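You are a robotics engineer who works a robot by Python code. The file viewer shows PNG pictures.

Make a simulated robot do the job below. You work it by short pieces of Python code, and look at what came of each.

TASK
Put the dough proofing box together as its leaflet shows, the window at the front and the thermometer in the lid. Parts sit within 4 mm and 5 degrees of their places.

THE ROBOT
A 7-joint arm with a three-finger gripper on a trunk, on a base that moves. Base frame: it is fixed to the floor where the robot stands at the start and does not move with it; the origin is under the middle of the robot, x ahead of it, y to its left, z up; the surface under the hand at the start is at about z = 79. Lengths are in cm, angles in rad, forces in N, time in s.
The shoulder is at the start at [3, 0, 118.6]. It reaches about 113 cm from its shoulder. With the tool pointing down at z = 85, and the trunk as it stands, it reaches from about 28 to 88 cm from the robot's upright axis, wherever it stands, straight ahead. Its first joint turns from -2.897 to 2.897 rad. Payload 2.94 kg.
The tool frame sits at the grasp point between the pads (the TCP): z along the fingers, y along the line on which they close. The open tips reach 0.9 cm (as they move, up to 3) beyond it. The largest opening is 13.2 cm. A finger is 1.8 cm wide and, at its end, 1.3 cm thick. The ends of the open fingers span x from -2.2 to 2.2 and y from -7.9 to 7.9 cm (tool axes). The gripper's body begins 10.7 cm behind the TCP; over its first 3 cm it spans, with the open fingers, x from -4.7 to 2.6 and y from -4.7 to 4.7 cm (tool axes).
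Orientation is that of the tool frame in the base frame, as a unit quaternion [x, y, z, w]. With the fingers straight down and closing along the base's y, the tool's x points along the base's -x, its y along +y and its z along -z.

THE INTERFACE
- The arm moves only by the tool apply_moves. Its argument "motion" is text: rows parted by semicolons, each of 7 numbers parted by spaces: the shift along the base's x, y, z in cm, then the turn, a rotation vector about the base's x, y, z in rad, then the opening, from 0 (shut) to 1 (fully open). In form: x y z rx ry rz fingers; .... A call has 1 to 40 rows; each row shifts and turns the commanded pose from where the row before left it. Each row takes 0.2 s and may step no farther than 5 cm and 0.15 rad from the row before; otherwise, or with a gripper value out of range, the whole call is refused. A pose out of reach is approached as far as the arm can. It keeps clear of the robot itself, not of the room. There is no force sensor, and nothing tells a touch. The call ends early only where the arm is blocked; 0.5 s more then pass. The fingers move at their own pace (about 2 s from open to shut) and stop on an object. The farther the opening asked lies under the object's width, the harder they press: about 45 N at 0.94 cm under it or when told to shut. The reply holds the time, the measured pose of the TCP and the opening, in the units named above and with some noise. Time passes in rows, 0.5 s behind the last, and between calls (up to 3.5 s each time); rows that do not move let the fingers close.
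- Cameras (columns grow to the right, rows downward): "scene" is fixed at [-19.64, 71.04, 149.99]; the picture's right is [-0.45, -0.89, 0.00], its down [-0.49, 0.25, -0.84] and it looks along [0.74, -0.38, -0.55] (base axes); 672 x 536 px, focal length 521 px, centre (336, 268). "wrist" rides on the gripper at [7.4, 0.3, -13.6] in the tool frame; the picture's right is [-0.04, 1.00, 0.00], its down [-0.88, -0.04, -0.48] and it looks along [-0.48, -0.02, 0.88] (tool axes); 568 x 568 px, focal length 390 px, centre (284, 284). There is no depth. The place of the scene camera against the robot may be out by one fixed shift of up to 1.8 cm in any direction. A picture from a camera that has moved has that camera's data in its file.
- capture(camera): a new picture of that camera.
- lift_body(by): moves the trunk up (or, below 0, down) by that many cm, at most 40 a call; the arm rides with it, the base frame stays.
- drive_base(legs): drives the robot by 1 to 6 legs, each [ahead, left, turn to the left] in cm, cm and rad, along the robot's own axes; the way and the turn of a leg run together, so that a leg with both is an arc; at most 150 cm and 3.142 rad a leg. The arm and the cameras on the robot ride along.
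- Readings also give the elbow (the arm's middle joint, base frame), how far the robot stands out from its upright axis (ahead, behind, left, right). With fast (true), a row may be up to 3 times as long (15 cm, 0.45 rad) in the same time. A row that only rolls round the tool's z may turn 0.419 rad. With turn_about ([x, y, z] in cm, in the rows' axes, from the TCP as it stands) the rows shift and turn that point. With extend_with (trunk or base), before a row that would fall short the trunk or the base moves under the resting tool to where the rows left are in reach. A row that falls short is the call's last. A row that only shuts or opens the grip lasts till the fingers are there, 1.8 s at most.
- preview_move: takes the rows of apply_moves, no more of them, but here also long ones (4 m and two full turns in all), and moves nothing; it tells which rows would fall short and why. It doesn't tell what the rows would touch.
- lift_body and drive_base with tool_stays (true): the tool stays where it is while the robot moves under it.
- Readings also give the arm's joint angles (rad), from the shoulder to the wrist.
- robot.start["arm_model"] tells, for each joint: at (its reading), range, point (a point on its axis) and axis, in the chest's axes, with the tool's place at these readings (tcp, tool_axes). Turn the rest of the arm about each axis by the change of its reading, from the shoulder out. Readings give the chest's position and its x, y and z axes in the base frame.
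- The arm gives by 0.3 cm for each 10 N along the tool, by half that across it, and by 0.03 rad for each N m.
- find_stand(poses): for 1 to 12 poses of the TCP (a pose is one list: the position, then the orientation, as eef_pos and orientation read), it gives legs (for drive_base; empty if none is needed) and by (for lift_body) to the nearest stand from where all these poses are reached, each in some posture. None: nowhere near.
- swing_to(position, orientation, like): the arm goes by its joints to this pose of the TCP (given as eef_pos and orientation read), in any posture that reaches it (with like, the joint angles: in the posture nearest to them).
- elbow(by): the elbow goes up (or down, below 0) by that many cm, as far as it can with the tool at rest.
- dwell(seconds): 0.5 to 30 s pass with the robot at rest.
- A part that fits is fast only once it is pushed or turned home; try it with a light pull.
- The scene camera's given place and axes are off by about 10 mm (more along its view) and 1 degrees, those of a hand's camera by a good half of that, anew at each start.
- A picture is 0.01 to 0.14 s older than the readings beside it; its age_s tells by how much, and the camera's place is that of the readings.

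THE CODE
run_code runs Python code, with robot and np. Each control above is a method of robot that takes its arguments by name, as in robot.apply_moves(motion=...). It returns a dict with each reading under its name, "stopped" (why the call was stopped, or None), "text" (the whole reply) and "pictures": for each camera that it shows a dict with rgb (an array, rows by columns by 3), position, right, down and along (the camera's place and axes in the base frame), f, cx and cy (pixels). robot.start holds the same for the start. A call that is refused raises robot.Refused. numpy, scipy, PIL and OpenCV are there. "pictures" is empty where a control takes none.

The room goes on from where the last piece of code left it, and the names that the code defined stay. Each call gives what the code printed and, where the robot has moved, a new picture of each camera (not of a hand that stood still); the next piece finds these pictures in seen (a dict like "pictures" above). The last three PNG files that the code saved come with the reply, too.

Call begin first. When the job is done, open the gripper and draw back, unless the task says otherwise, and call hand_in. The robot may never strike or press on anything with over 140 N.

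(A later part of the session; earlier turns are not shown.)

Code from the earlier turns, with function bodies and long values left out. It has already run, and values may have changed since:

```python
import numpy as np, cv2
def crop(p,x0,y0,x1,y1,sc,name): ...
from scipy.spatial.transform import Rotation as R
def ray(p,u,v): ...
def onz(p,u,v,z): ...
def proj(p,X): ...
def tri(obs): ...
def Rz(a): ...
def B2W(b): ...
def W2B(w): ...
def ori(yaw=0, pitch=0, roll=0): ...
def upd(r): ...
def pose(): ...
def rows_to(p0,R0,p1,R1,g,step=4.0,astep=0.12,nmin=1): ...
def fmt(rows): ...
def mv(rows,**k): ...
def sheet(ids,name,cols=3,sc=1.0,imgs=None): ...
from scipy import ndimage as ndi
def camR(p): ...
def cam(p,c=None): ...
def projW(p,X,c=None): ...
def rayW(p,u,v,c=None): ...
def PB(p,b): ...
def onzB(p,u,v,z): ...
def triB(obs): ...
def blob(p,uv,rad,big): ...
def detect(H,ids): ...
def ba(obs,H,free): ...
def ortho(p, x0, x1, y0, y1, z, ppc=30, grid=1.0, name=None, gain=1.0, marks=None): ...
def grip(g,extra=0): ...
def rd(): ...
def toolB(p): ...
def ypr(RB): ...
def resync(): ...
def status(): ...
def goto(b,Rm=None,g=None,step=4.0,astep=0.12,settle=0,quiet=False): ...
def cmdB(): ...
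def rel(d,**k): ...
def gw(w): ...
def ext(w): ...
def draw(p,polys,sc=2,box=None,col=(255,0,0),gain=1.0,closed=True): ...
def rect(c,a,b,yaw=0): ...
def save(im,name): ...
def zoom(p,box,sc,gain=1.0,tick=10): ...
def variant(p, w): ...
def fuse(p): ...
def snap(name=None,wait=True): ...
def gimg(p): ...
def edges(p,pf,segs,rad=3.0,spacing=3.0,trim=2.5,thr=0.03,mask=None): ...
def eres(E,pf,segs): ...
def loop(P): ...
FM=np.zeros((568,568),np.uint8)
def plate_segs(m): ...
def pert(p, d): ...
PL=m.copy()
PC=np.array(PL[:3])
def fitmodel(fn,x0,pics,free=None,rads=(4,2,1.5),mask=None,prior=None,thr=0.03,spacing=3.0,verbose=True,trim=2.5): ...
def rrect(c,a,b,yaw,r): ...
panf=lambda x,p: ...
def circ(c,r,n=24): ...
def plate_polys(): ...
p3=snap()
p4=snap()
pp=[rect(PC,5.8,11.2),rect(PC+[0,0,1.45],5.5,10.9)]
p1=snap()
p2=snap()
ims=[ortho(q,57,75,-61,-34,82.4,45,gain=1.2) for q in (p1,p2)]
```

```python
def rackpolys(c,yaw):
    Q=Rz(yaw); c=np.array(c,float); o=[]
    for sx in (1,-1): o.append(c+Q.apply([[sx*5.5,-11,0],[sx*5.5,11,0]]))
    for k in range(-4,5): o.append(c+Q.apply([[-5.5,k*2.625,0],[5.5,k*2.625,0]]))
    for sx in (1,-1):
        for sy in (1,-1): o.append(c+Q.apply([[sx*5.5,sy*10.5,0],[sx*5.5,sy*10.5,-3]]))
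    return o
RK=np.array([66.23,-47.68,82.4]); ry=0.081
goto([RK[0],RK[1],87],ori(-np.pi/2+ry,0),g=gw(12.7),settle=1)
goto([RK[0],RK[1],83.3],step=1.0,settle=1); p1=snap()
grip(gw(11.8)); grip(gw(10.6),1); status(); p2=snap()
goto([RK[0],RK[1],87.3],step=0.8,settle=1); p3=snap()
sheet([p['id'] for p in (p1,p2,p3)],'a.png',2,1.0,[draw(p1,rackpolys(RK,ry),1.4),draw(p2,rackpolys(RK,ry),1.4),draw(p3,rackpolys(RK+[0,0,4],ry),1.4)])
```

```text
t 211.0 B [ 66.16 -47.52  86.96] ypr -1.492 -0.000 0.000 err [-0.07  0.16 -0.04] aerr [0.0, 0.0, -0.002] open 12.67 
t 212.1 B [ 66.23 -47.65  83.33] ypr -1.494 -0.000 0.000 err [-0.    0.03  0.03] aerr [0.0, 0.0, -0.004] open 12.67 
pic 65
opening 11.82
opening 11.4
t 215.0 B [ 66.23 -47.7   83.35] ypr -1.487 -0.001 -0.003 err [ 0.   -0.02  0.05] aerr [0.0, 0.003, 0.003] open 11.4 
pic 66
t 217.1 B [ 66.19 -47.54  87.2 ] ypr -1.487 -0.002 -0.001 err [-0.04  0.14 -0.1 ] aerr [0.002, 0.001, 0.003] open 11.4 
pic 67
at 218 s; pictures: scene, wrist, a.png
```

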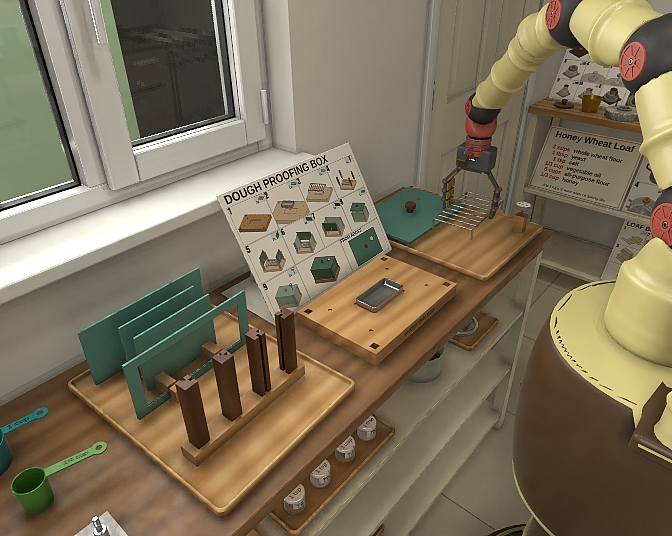

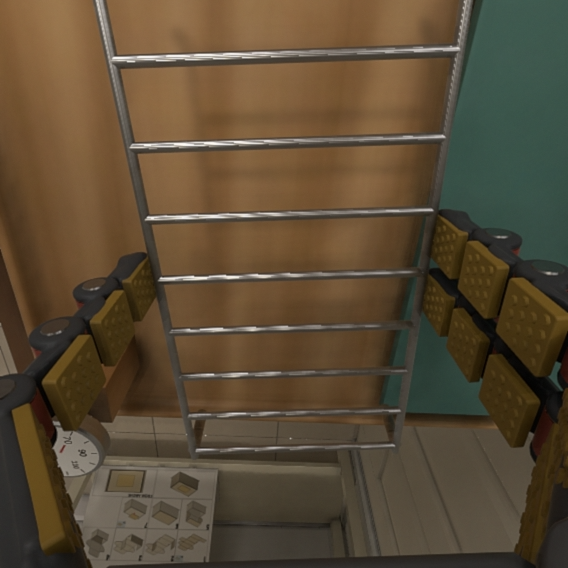

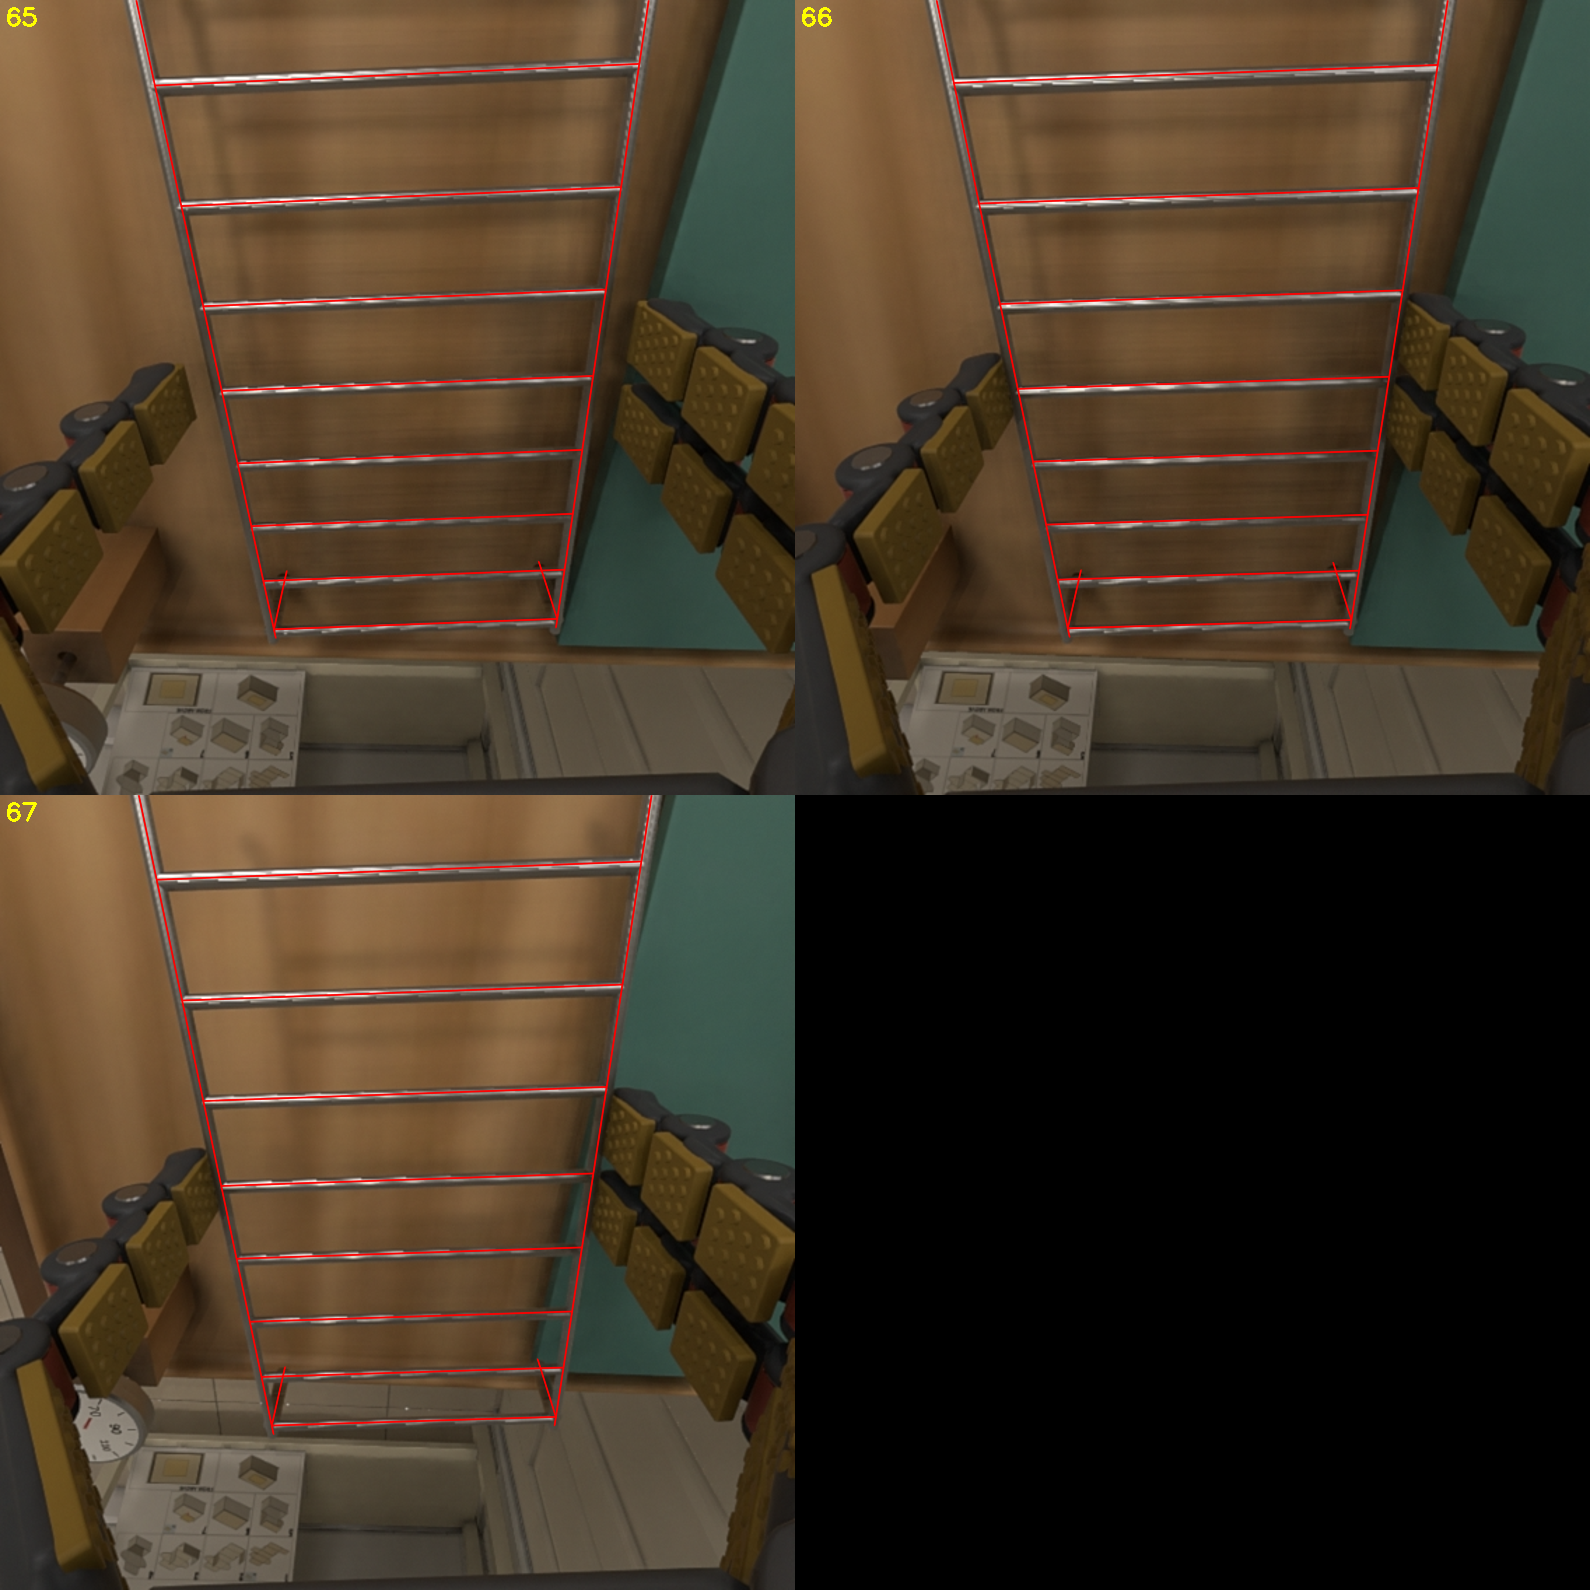

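```python
goto([RK[0],RK[1],92],step=2,quiet=True)
goto([PC[0],PC[1],92],ori(-np.pi/2,0),step=3,settle=1); p1=snap()
goto([PC[0],PC[1],86.9],step=1.0,settle=1); p2=snap()
save(draw(p2,plate_polys()+rackpolys(PC+[0,0,3.5],0),2.4),'a.png')
save(zoom(p2,(170,370,430,470),6,1.5),'b.png')
```

```text
t 222.8 B [64.1  -3.46 92.01] ypr -1.576 0.002 0.001 err [-0.13  0.01  0.01] aerr [-0.002, -0.001, -0.005] open 11.4 
pic 68
t 224.9 B [64.17 -3.47 86.87] ypr -1.576 0.003 0.002 err [-0.06  0.   -0.03] aerr [-0.003, -0.002, -0.005] open 11.4 
pic 69
at 225 s; pictures: scene, wrist, a.png, b.png
```

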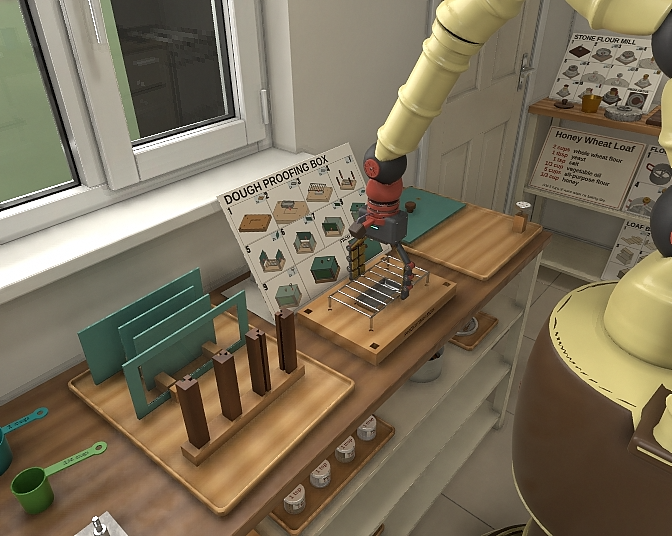

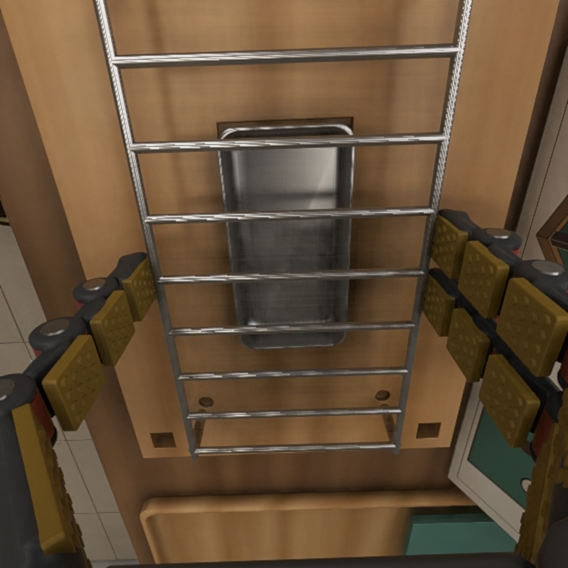

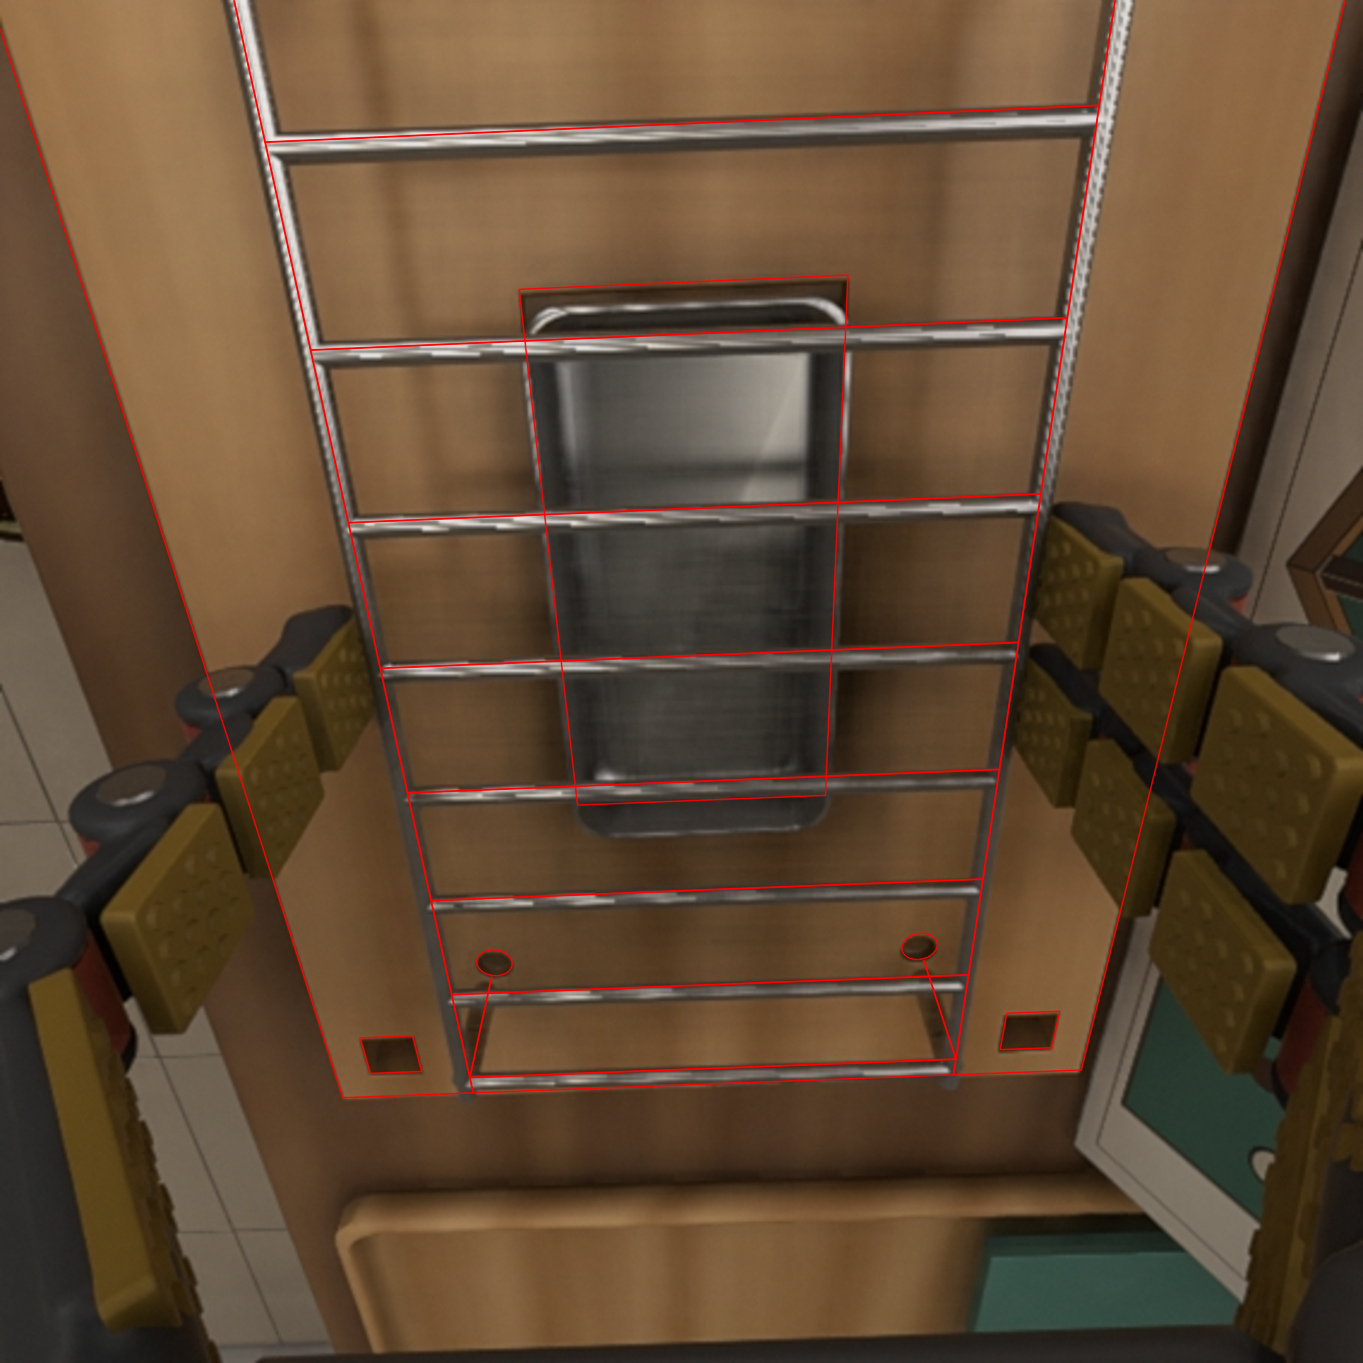

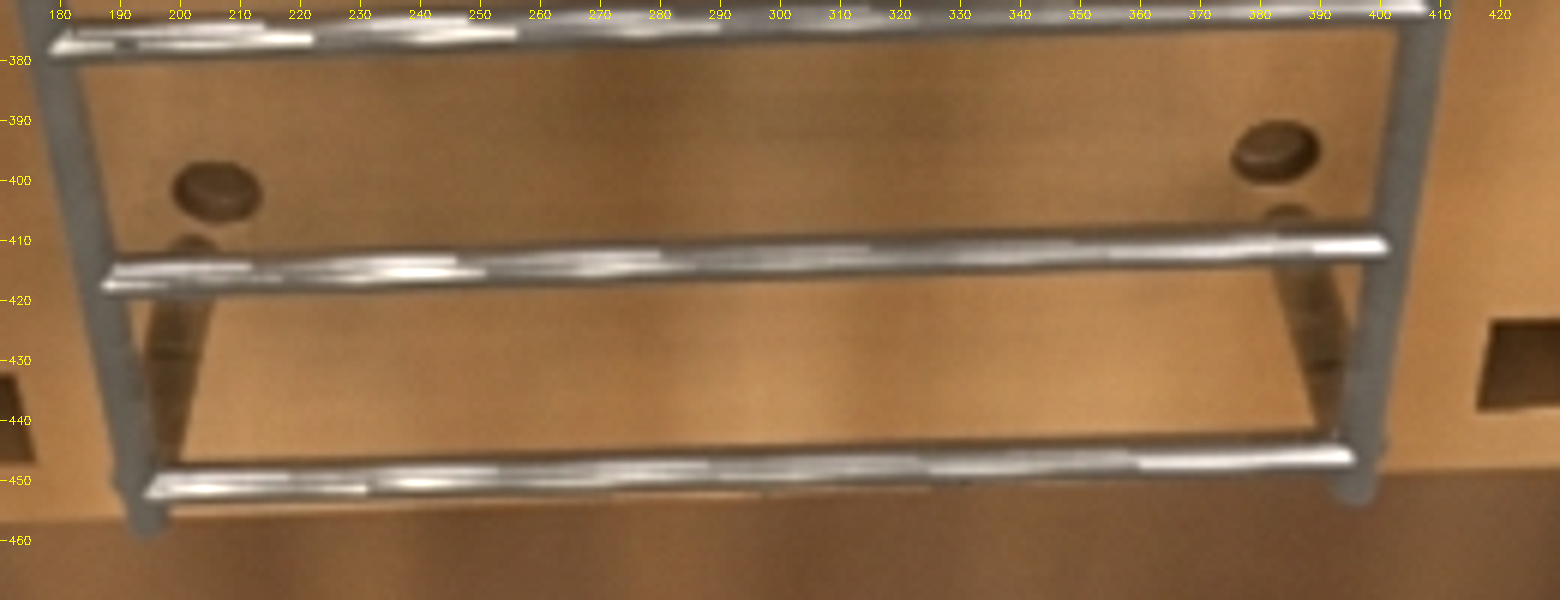

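```python
def camB(p): return W2B(cam(p)[0])
def cyl(a,b,r,p):
    n=np.cross(b-a,(a+b)/2-camB(p)); n/=np.linalg.norm(n); return [(a+r*n,b+r*n),(a-r*n,b-r*n)]
def rackf(x,p):
    Q=R.from_rotvec([x[4],x[5],x[3]]); c=x[:3]; o=[]
    for sx in (1,-1):
        for y0,y1 in ((-10,-3),(3,10)): o+=cyl(*(c+Q.apply([[sx*5.5,y0,0],[sx*5.5,y1,0]])),x[6],p)
    for k in range(-4,5): o+=cyl(*(c+Q.apply([[-5,k*2.625,0],[5,k*2.625,0]])),x[7],p)
    return o
def chroma(p):
    q=dict(p); a=p['rgb'].astype(float); c=(a[...,0]-a[...,2])/(a[...,0]+a[...,2]+10)
    g=ndi.spline_filter(ndi.gaussian_filter(c,0.5),3); q['g']=[g,g,g]; return q
x=fitmodel(rackf,[PC[0],PC[1]-0.1,86.05,0,0,0,0.17,0.16],[chroma(p2)],rads=(3,2,2),thr=0.02)
print(x[:3]-PC)
# where the plate is seen in this picture
def platef(x,p): return plate_segs([x[0],x[1],x[2],x[3],*PL[4:]])+loop(rect(x[:3],5.8,11.2,x[3]))[:2]
y=fitmodel(platef,[*PC,0],[p2],free=[0,1,3],rads=(2,1.5)); print(y[:3]-PC)
```

```text
fit [64.198, -3.563, 86.085, -0.01, -0.003, -0.007, 0.136, 0.114] n 1603 med 0.28
[-0.03 -0.09  3.58]
fit [64.246, -3.545, 82.502, -0.002] n 524 med 0.28
[ 0.02 -0.07  0.  ]
at 225 s; pictures: none, as the robot has not moved
```

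```python
goto([PC[0]+0.05,PC[1],86.9],ori(-np.pi/2+0.008,0),settle=1)
goto([PC[0]+0.05,PC[1],86.05],step=0.25,settle=1); p1=snap()
grip(gw(12.5),1); p2=snap()
goto([PC[0],PC[1],95],step=2,settle=1,g=1.0); p3=snap()
goto([58,PC[1],96],ori(0,0.15),settle=1); p4=snap()
for q in (p1,p2,p3):
    x=fitmodel(rackf,[PC[0],PC[1]-0.05,85.2,0,0,0,0.14,0.12],[chroma(q)],rads=(3,2,2),thr=0.02)
save(draw(p4,[],3.2,(50,100,520,380),gain=1.2),'a.png')
save(zoom(p2,(170,370,430,470),6,1.5),'b.png')
```

```text
t 225.9 B [64.18 -3.46 86.9 ] ypr -1.564 0.003 -0.001 err [-0.1   0.01  0.  ] aerr [-0.003, 0.001, -0.001] open 11.4 
t 227.2 B [64.17 -3.51 86.08] ypr -1.564 0.003 -0.001 err [-0.11 -0.04  0.03] aerr [-0.003, 0.001, -0.001] open 11.4 
pic 70
opening 12.48
pic 71
t 230.8 B [64.21 -3.45 95.01] ypr -1.567 -0.000 0.004 err [-0.02  0.02  0.01] aerr [0.001, -0.004, -0.004] open 13.22 
pic 72
t 234.6 B [58.13 -3.4  95.88] ypr 0.006 0.154 -0.000 err [ 0.13  0.07 -0.12] aerr [-0.0, -0.004, 0.006] open 13.22 
pic 73
fit [64.237, -3.545, 85.261, 0.0, -0.003, -0.005, 0.136, 0.111] n 1619 med 0.31
fit [64.256, -3.545, 84.97, 0.007, 0.002, -0.007, 0.135, 0.11] n 1537 med 0.31
fit [64.335, -3.568, 84.937, 0.005, 0.002, -0.002, 0.14, 0.122] n 1139 med 0.25
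at 235 s; pictures: scene, wrist, a.png, b.png
```

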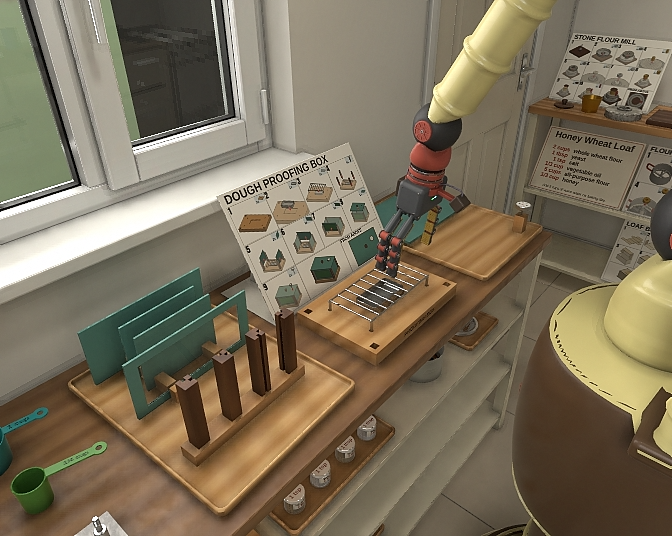

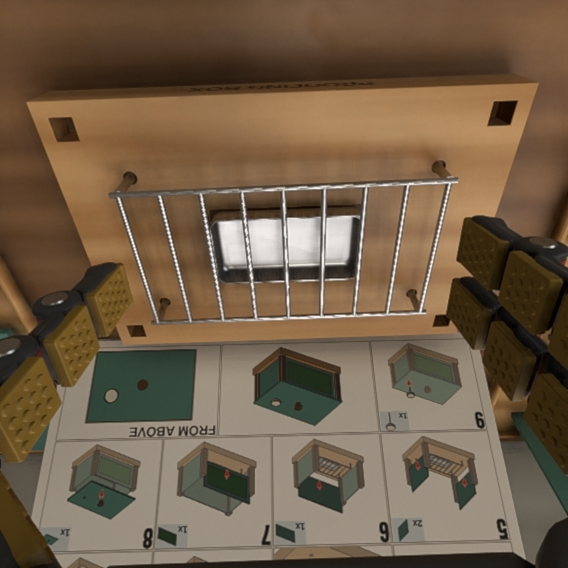

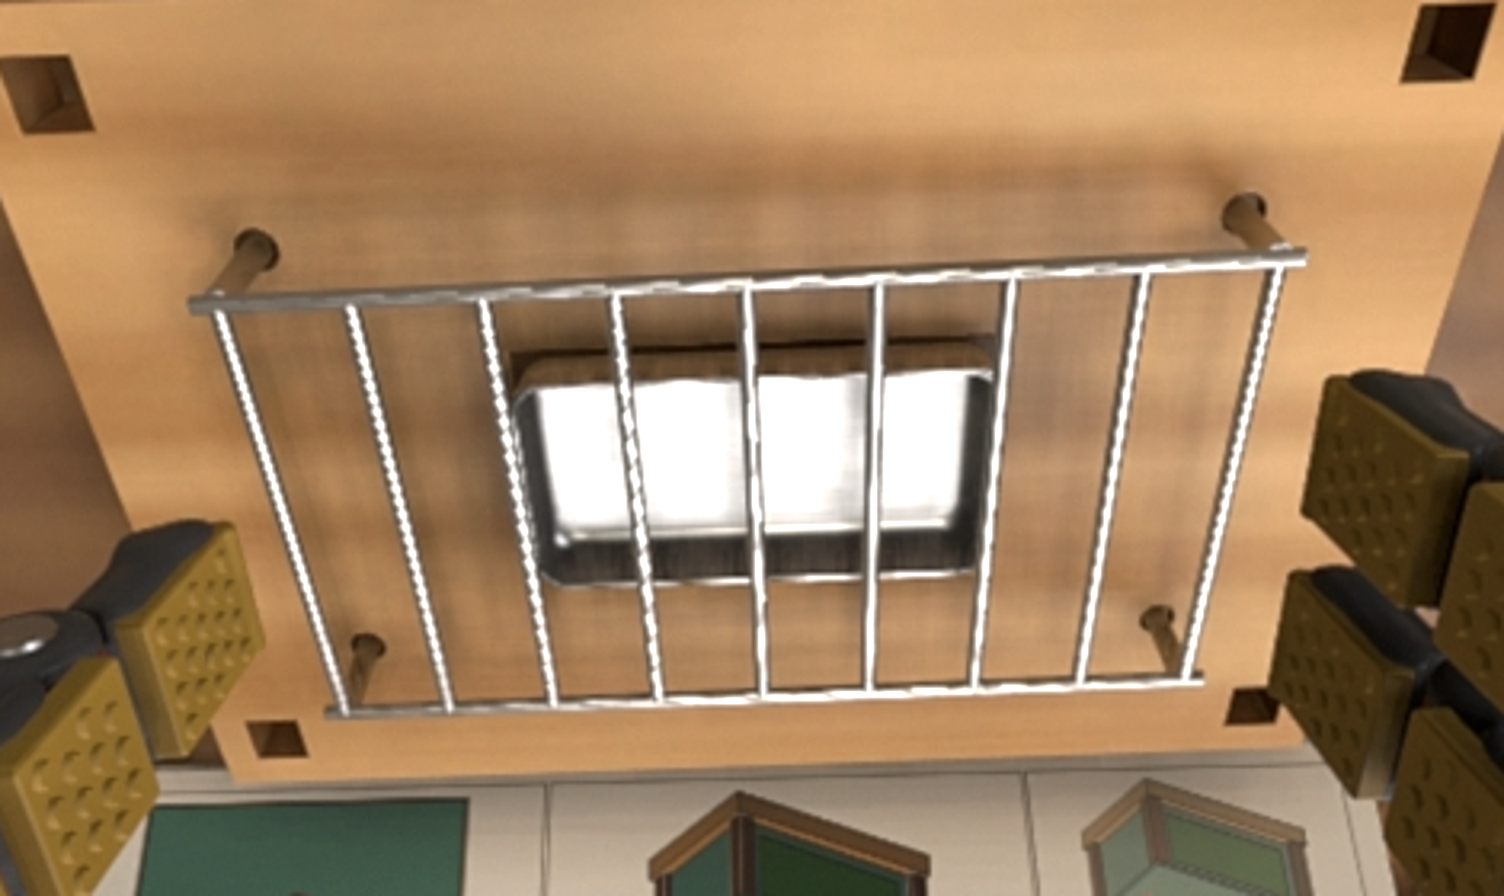

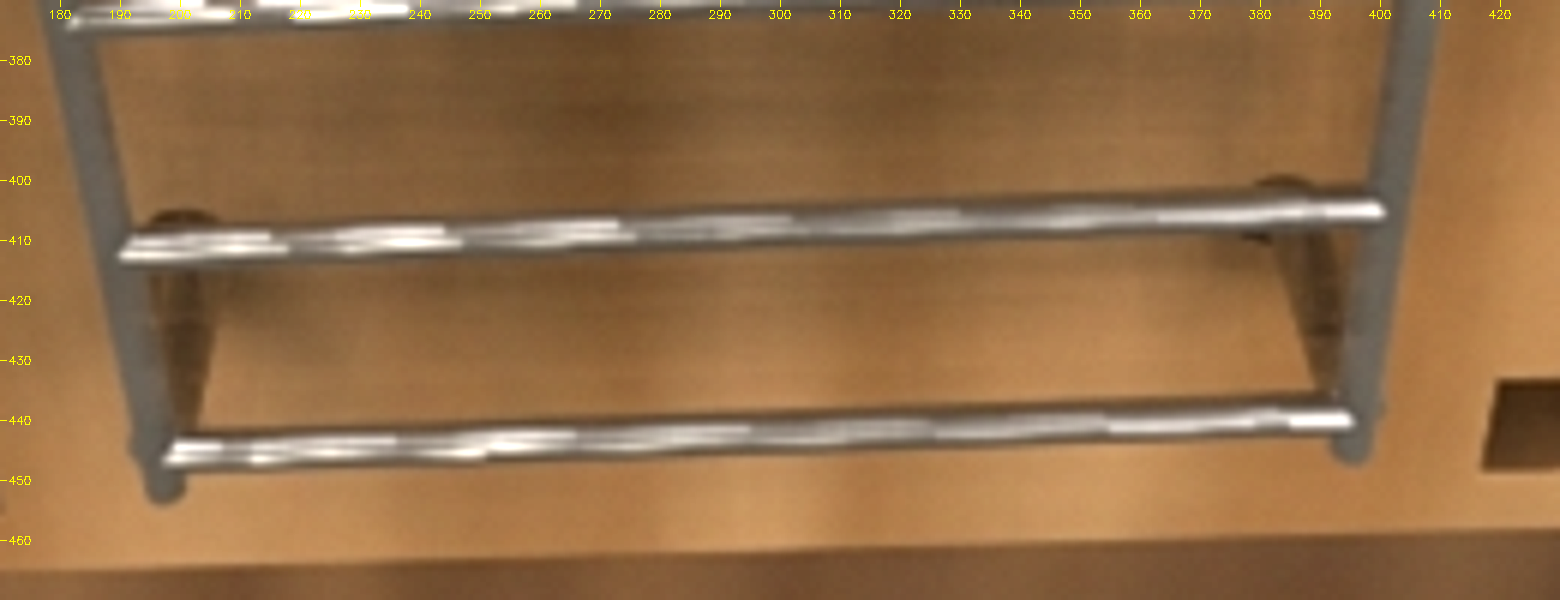

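```python
goto([60,10,104],ori(0,0),quiet=True)
pp=[]
for b,yaw,pit in [([60,29,101],0,0),([56,35.5,100],0,0.2),([60,43,101],0,0),([66,35.5,102],0,-0.3)]:
    goto(b,ori(yaw,pit),settle=1,quiet=True); pp.append(snap())
ims=[ortho(q,61,68,22,50,95.0,50,gain=1.7) for q in pp]
sheet([q['id'] for q in pp],'a.png',1,1.0,ims)
save(draw(pp[1],[],2.2,gain=1.4),'b.png')
```

```text
pic 74
pic 75
pic 76
pic 77
at 243 s; pictures: scene, wrist, a.png, b.png
```

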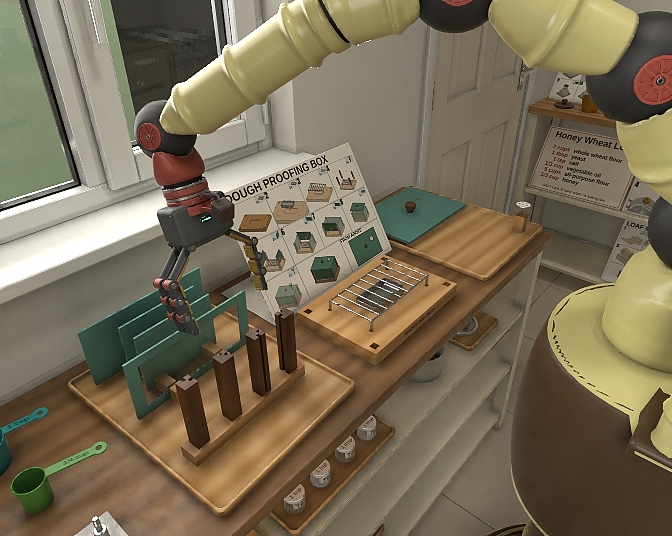

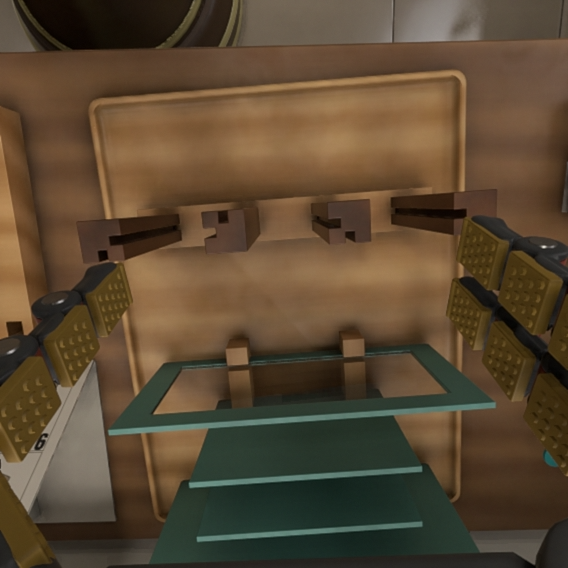

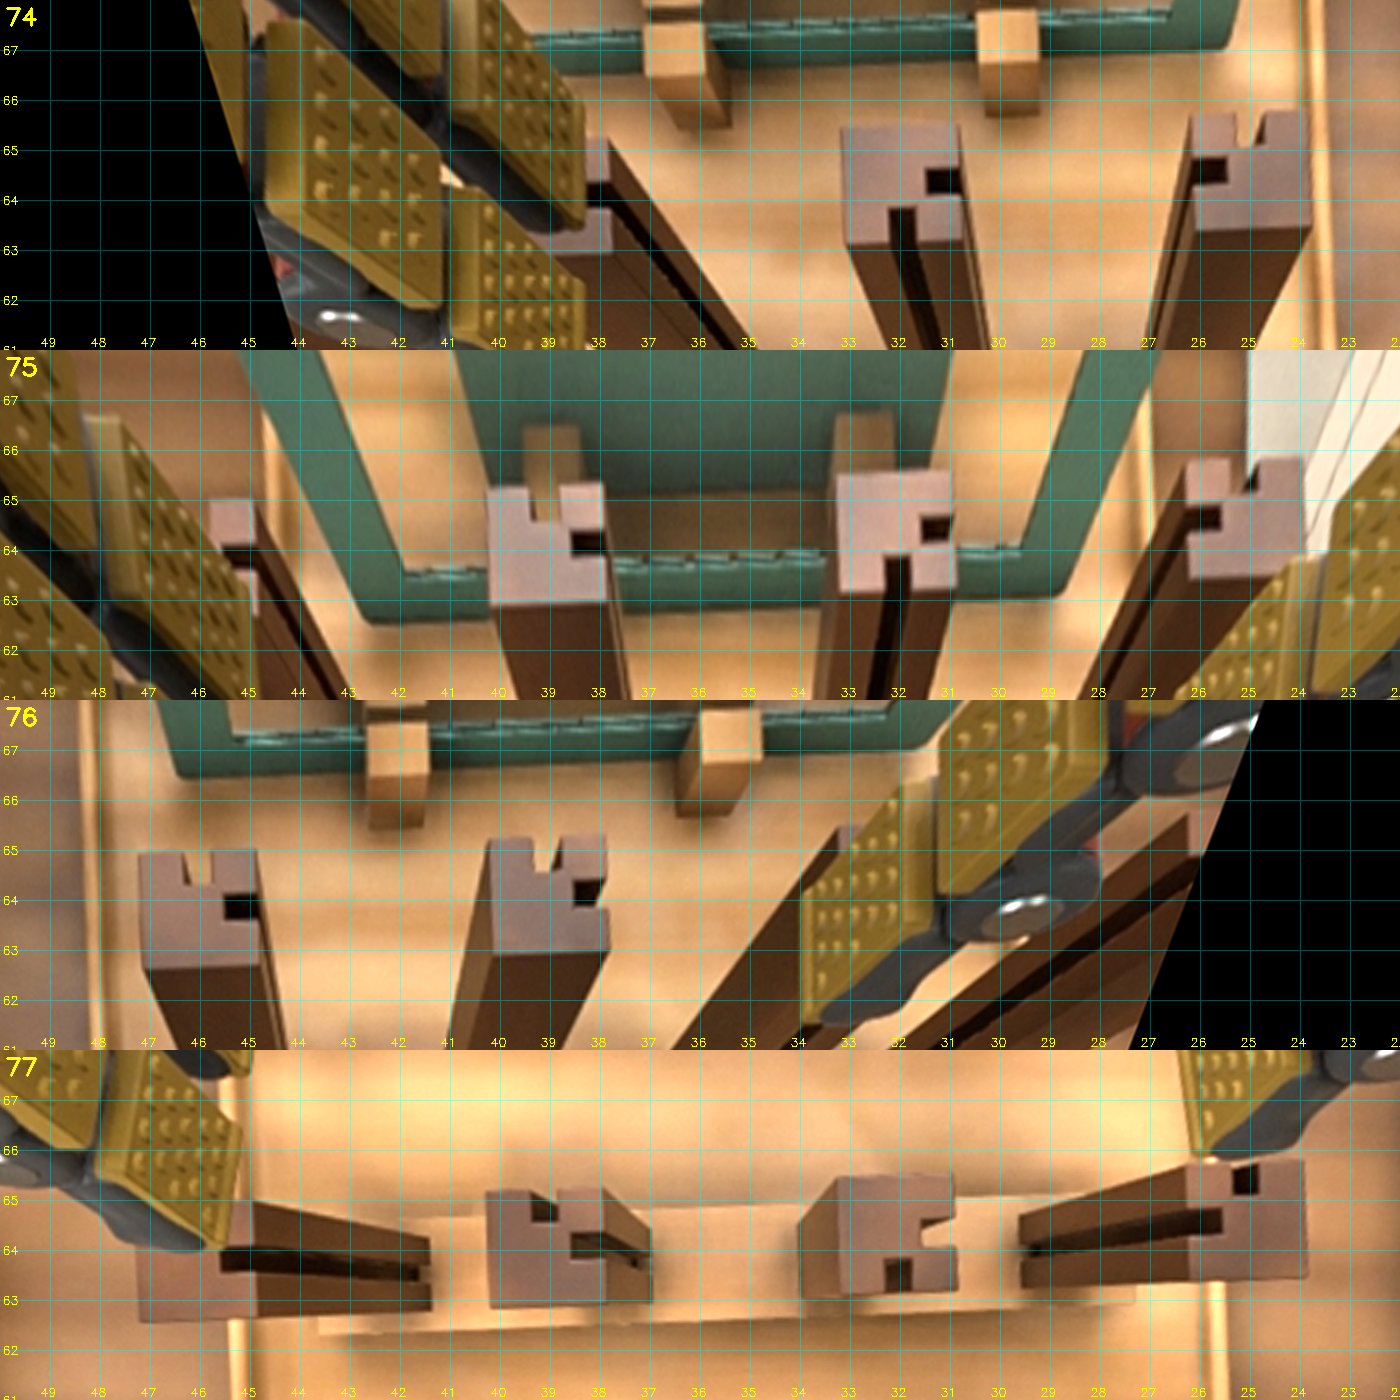

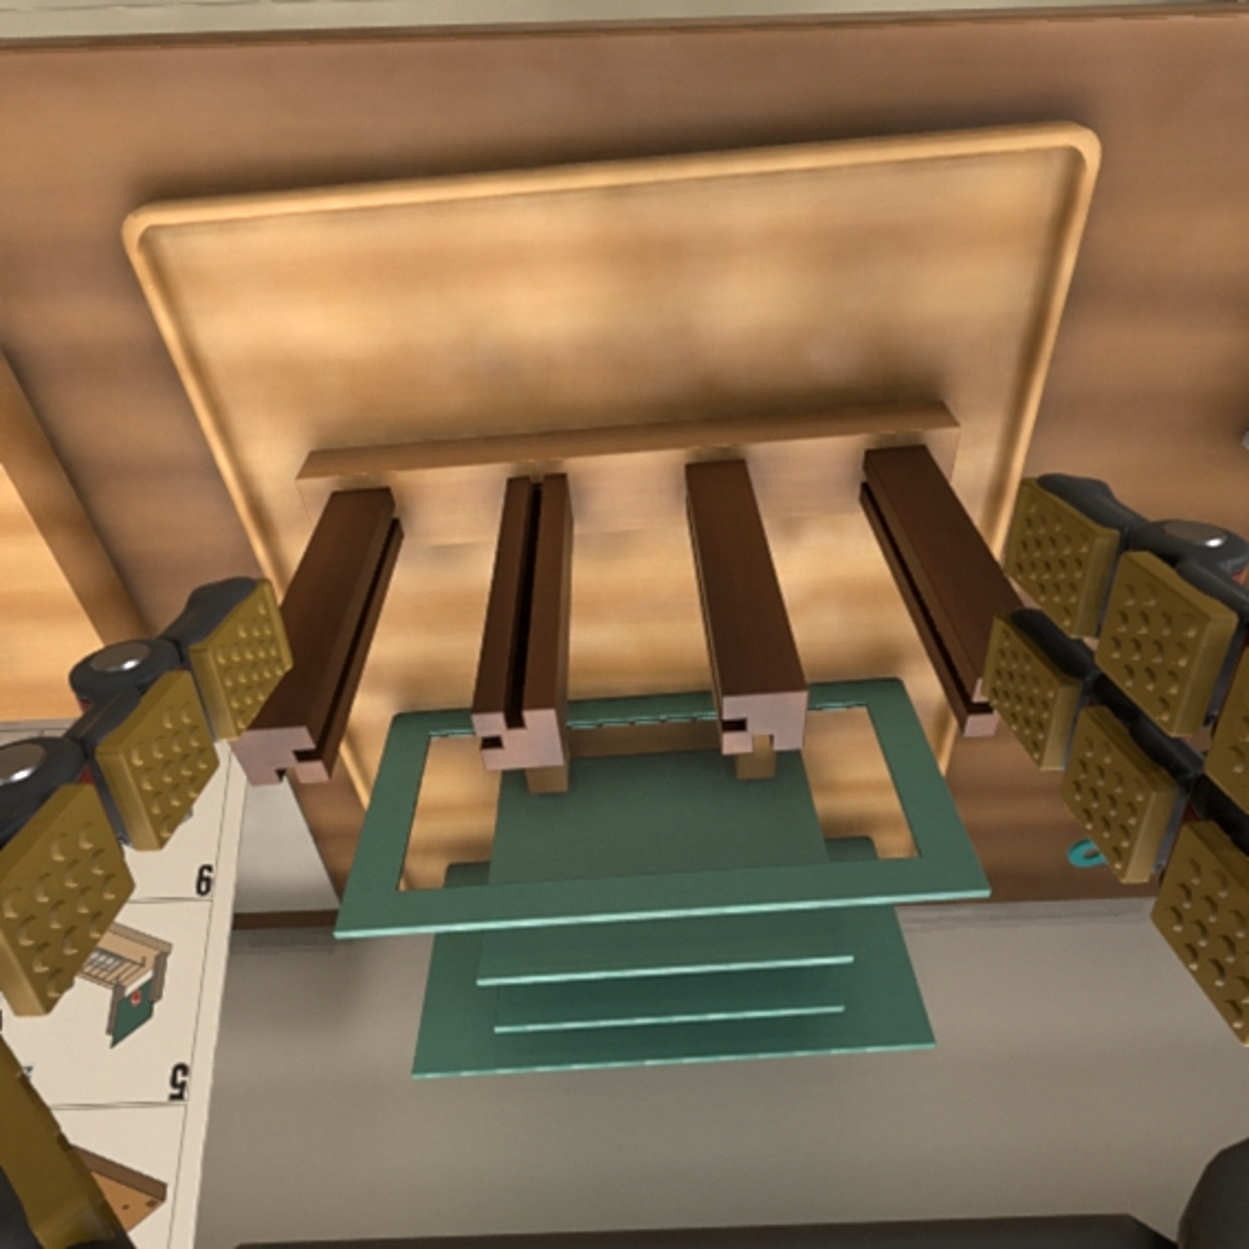

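```python
def post_outline(w,g,d):
    h=w/2
    return np.array([[-h,-h],[h,-h],[h,-g/2],[h-d,-g/2],[h-d,g/2],[h,g/2],[h,h],[g/2,h],[g/2,h-d],[-g/2,h-d],[-g/2,h],[-h,h]])
def post_segs(x,cb,top=True,z0=0.0,z1=None,bottom=True):
    c=np.array(x[:3]); Q=R.from_rotvec([x[4],x[5],0])*Rz(x[3]); w,g,d,L=x[6:10]
    O=post_outline(w,g,d); T=lambda xy,z: c+Q.apply([xy[0],xy[1],-z])
    cl=Q.inv().apply(cb-c); h=w/2; o=[]
    if top: o+=[(T(O[i],0),T(O[(i+1)%12],0)) for i in range(12)]
    vis={'+x':cl[0]>h+0.8,'-x':cl[0]<-h-0.8,'+y':cl[1]>h+0.8,'-y':cl[1]<-h-0.8}
    z1=L if z1 is None else z1
    for i,fs in [(0,('-x','-y')),(1,('+x','-y')),(6,('+x','+y')),(11,('-x','+y')),(2,('+x',)),(5,('+x',)),(7,('+y',)),(10,('+y',))]:
        if any(vis[f] for f in fs): o.append((T(O[i],z0),T(O[i],z1)))
    if bottom:
        for i,j,f in [(0,1,'-y'),(11,0,'-x'),(1,2,'+x'),(5,6,'+x'),(6,7,'+y'),(10,11,'+y')]:
            if vis[f]: o.append((T(O[i],L),T(O[j],L)))
    return o
def postfit(x0,pics,free,mask=None,rads=(3,2,1.5),prior=None,verbose=True,**k):
    # visibility is fixed from the start values
    def fn(x,p):
        Q0=R.from_rotvec([x0[4],x0[5],0])*Rz(x0[3]); Q=R.from_rotvec([x[4],x[5],0])*Rz(x[3])
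        cb=np.array(x[:3])+Q.apply(Q0.inv().apply(camB(p)-np.array(x0[:3])))
        return post_segs(x,cb,**k)
    return fitmodel(fn,x0,pics,free=free,rads=rads,mask=mask,prior=prior,spacing=2.0,trim=2.0,verbose=verbose)
ty=0.037
P0={1:[64.6,25.03,95,ty],2:[64.33,32.03,95,ty+np.pi],3:[64.07,39.02,95,ty-np.pi/2],4:[63.8,46.02,95,ty-np.pi/2]}
POST={}
for k in P0:
    x=np.r_[P0[k],0,0,2.32,0.54,0.68,13.0]
    POST[k]=postfit(x,pp,list(range(9)),mask=FM,bottom=False,z1=12.5)
q=pp[1]
save(draw(q,[np.array(s) for k in POST for s in post_segs(POST[k],camB(q))],4,(90,180,470,380),gain=1.5),'a.png')
```

```text
fit [64.557, 25.103, 95.077, 0.025, -0.0, -0.0, 2.345, 0.51, 0.653, 13.0] n 900 med 0.23
fit [64.323, 32.055, 95.03, 3.169, -0.005, -0.004, 2.334, 0.527, 0.675, 13.0] n 864 med 0.44
fit [64.047, 39.042, 95.077, -1.539, -0.003, -0.004, 2.351, 0.529, 0.687, 13.0] n 814 med 0.35
fit [63.739, 46.004, 95.14, -1.516, -0.0, -0.002, 2.321, 0.524, 0.661, 13.0] n 717 med 0.19
at 243 s; pictures: a.png
```

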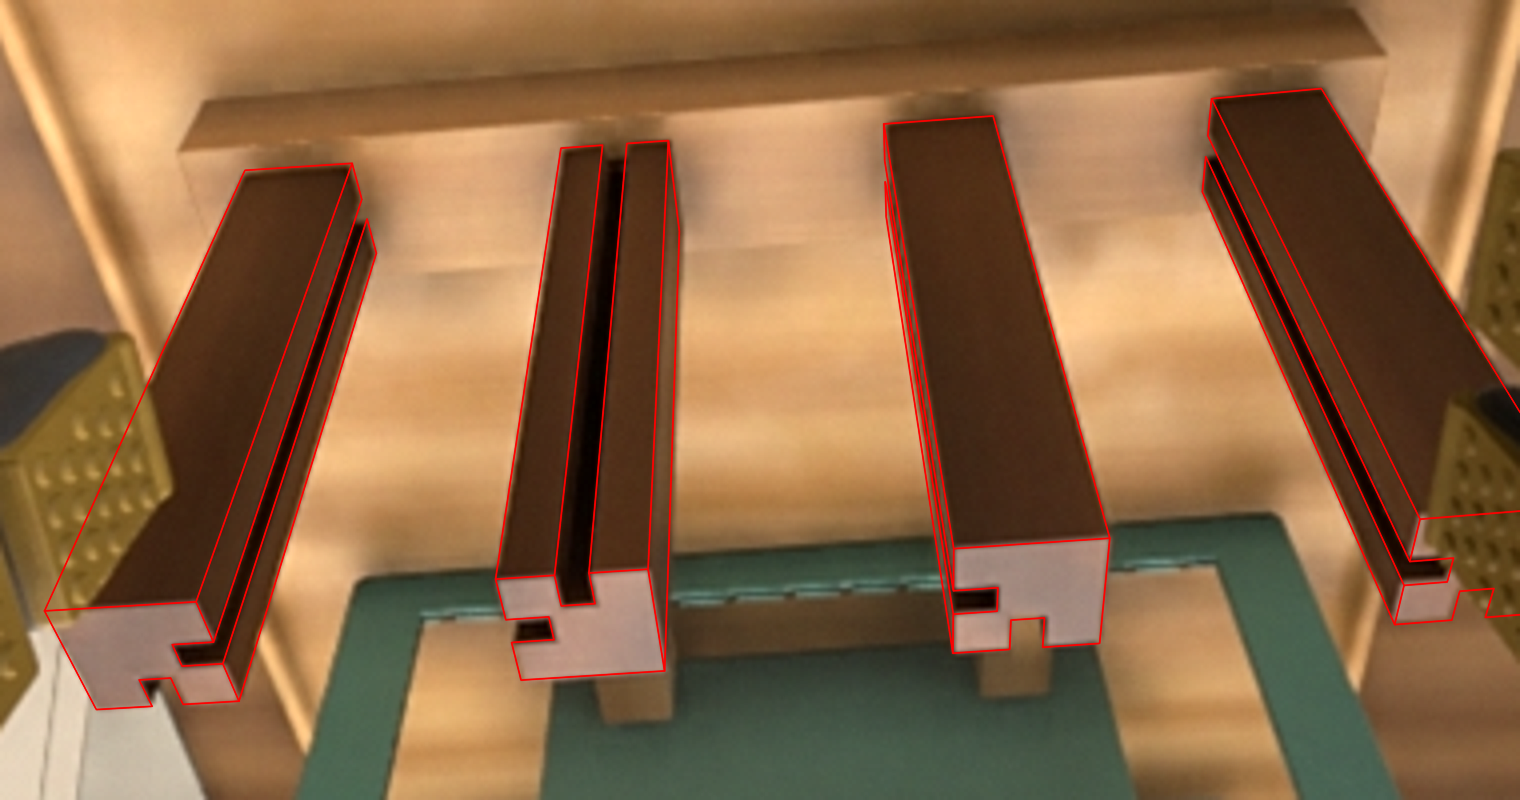

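```python
k=1; x=POST[k]
goto([x[0],x[1],102],ori(0.03,0),g=gw(3.8),settle=1)
goto([x[0],x[1],99],settle=1,quiet=True); p0=snap()
y=postfit(x,[p0],[0,1,3],z0=3,z1=12.5)
goto([y[0],y[1],92.8],step=1.5,settle=1); p1=snap()
y1=postfit(y,[p1],[0,1,3],z0=5,z1=12.5); print('tool',toolB(p1)[0],ypr(toolB(p1)[1]).round(4).tolist())
sheet([p0['id'],p1['id']],'a.png',2,1.0,[draw(q,[np.array(s) for s in post_segs(yy,camB(q))],2.4,(130,100,450,500),gain=1.4) for q,yy in ((p0,y),(p1,y1))])
```

```text
t 245.2 B [ 64.41  25.08 101.87] ypr 0.029 0.002 -0.002 err [-0.15 -0.03 -0.13] aerr [-0.002, -0.002, -0.001] open 3.77 
pic 78
fit [64.513, 25.086, 95.077, 0.035, -0.0, -0.0, 2.345, 0.51, 0.653, 13.0] n 152 med 0.18
t 248.4 B [64.39 24.95 92.86] ypr 0.029 0.002 -0.002 err [-0.12 -0.13  0.06] aerr [-0.002, -0.002, -0.001] open 3.77 
pic 79
fit [64.577, 25.023, 95.077, 0.031, -0.0, -0.0, 2.345, 0.51, 0.653, 13.0] n 198 med 0.15
tool [64.45 25.06 92.82] [0.0294, 0.0006, -0.0015]
at 249 s; pictures: scene, wrist, a.png
```

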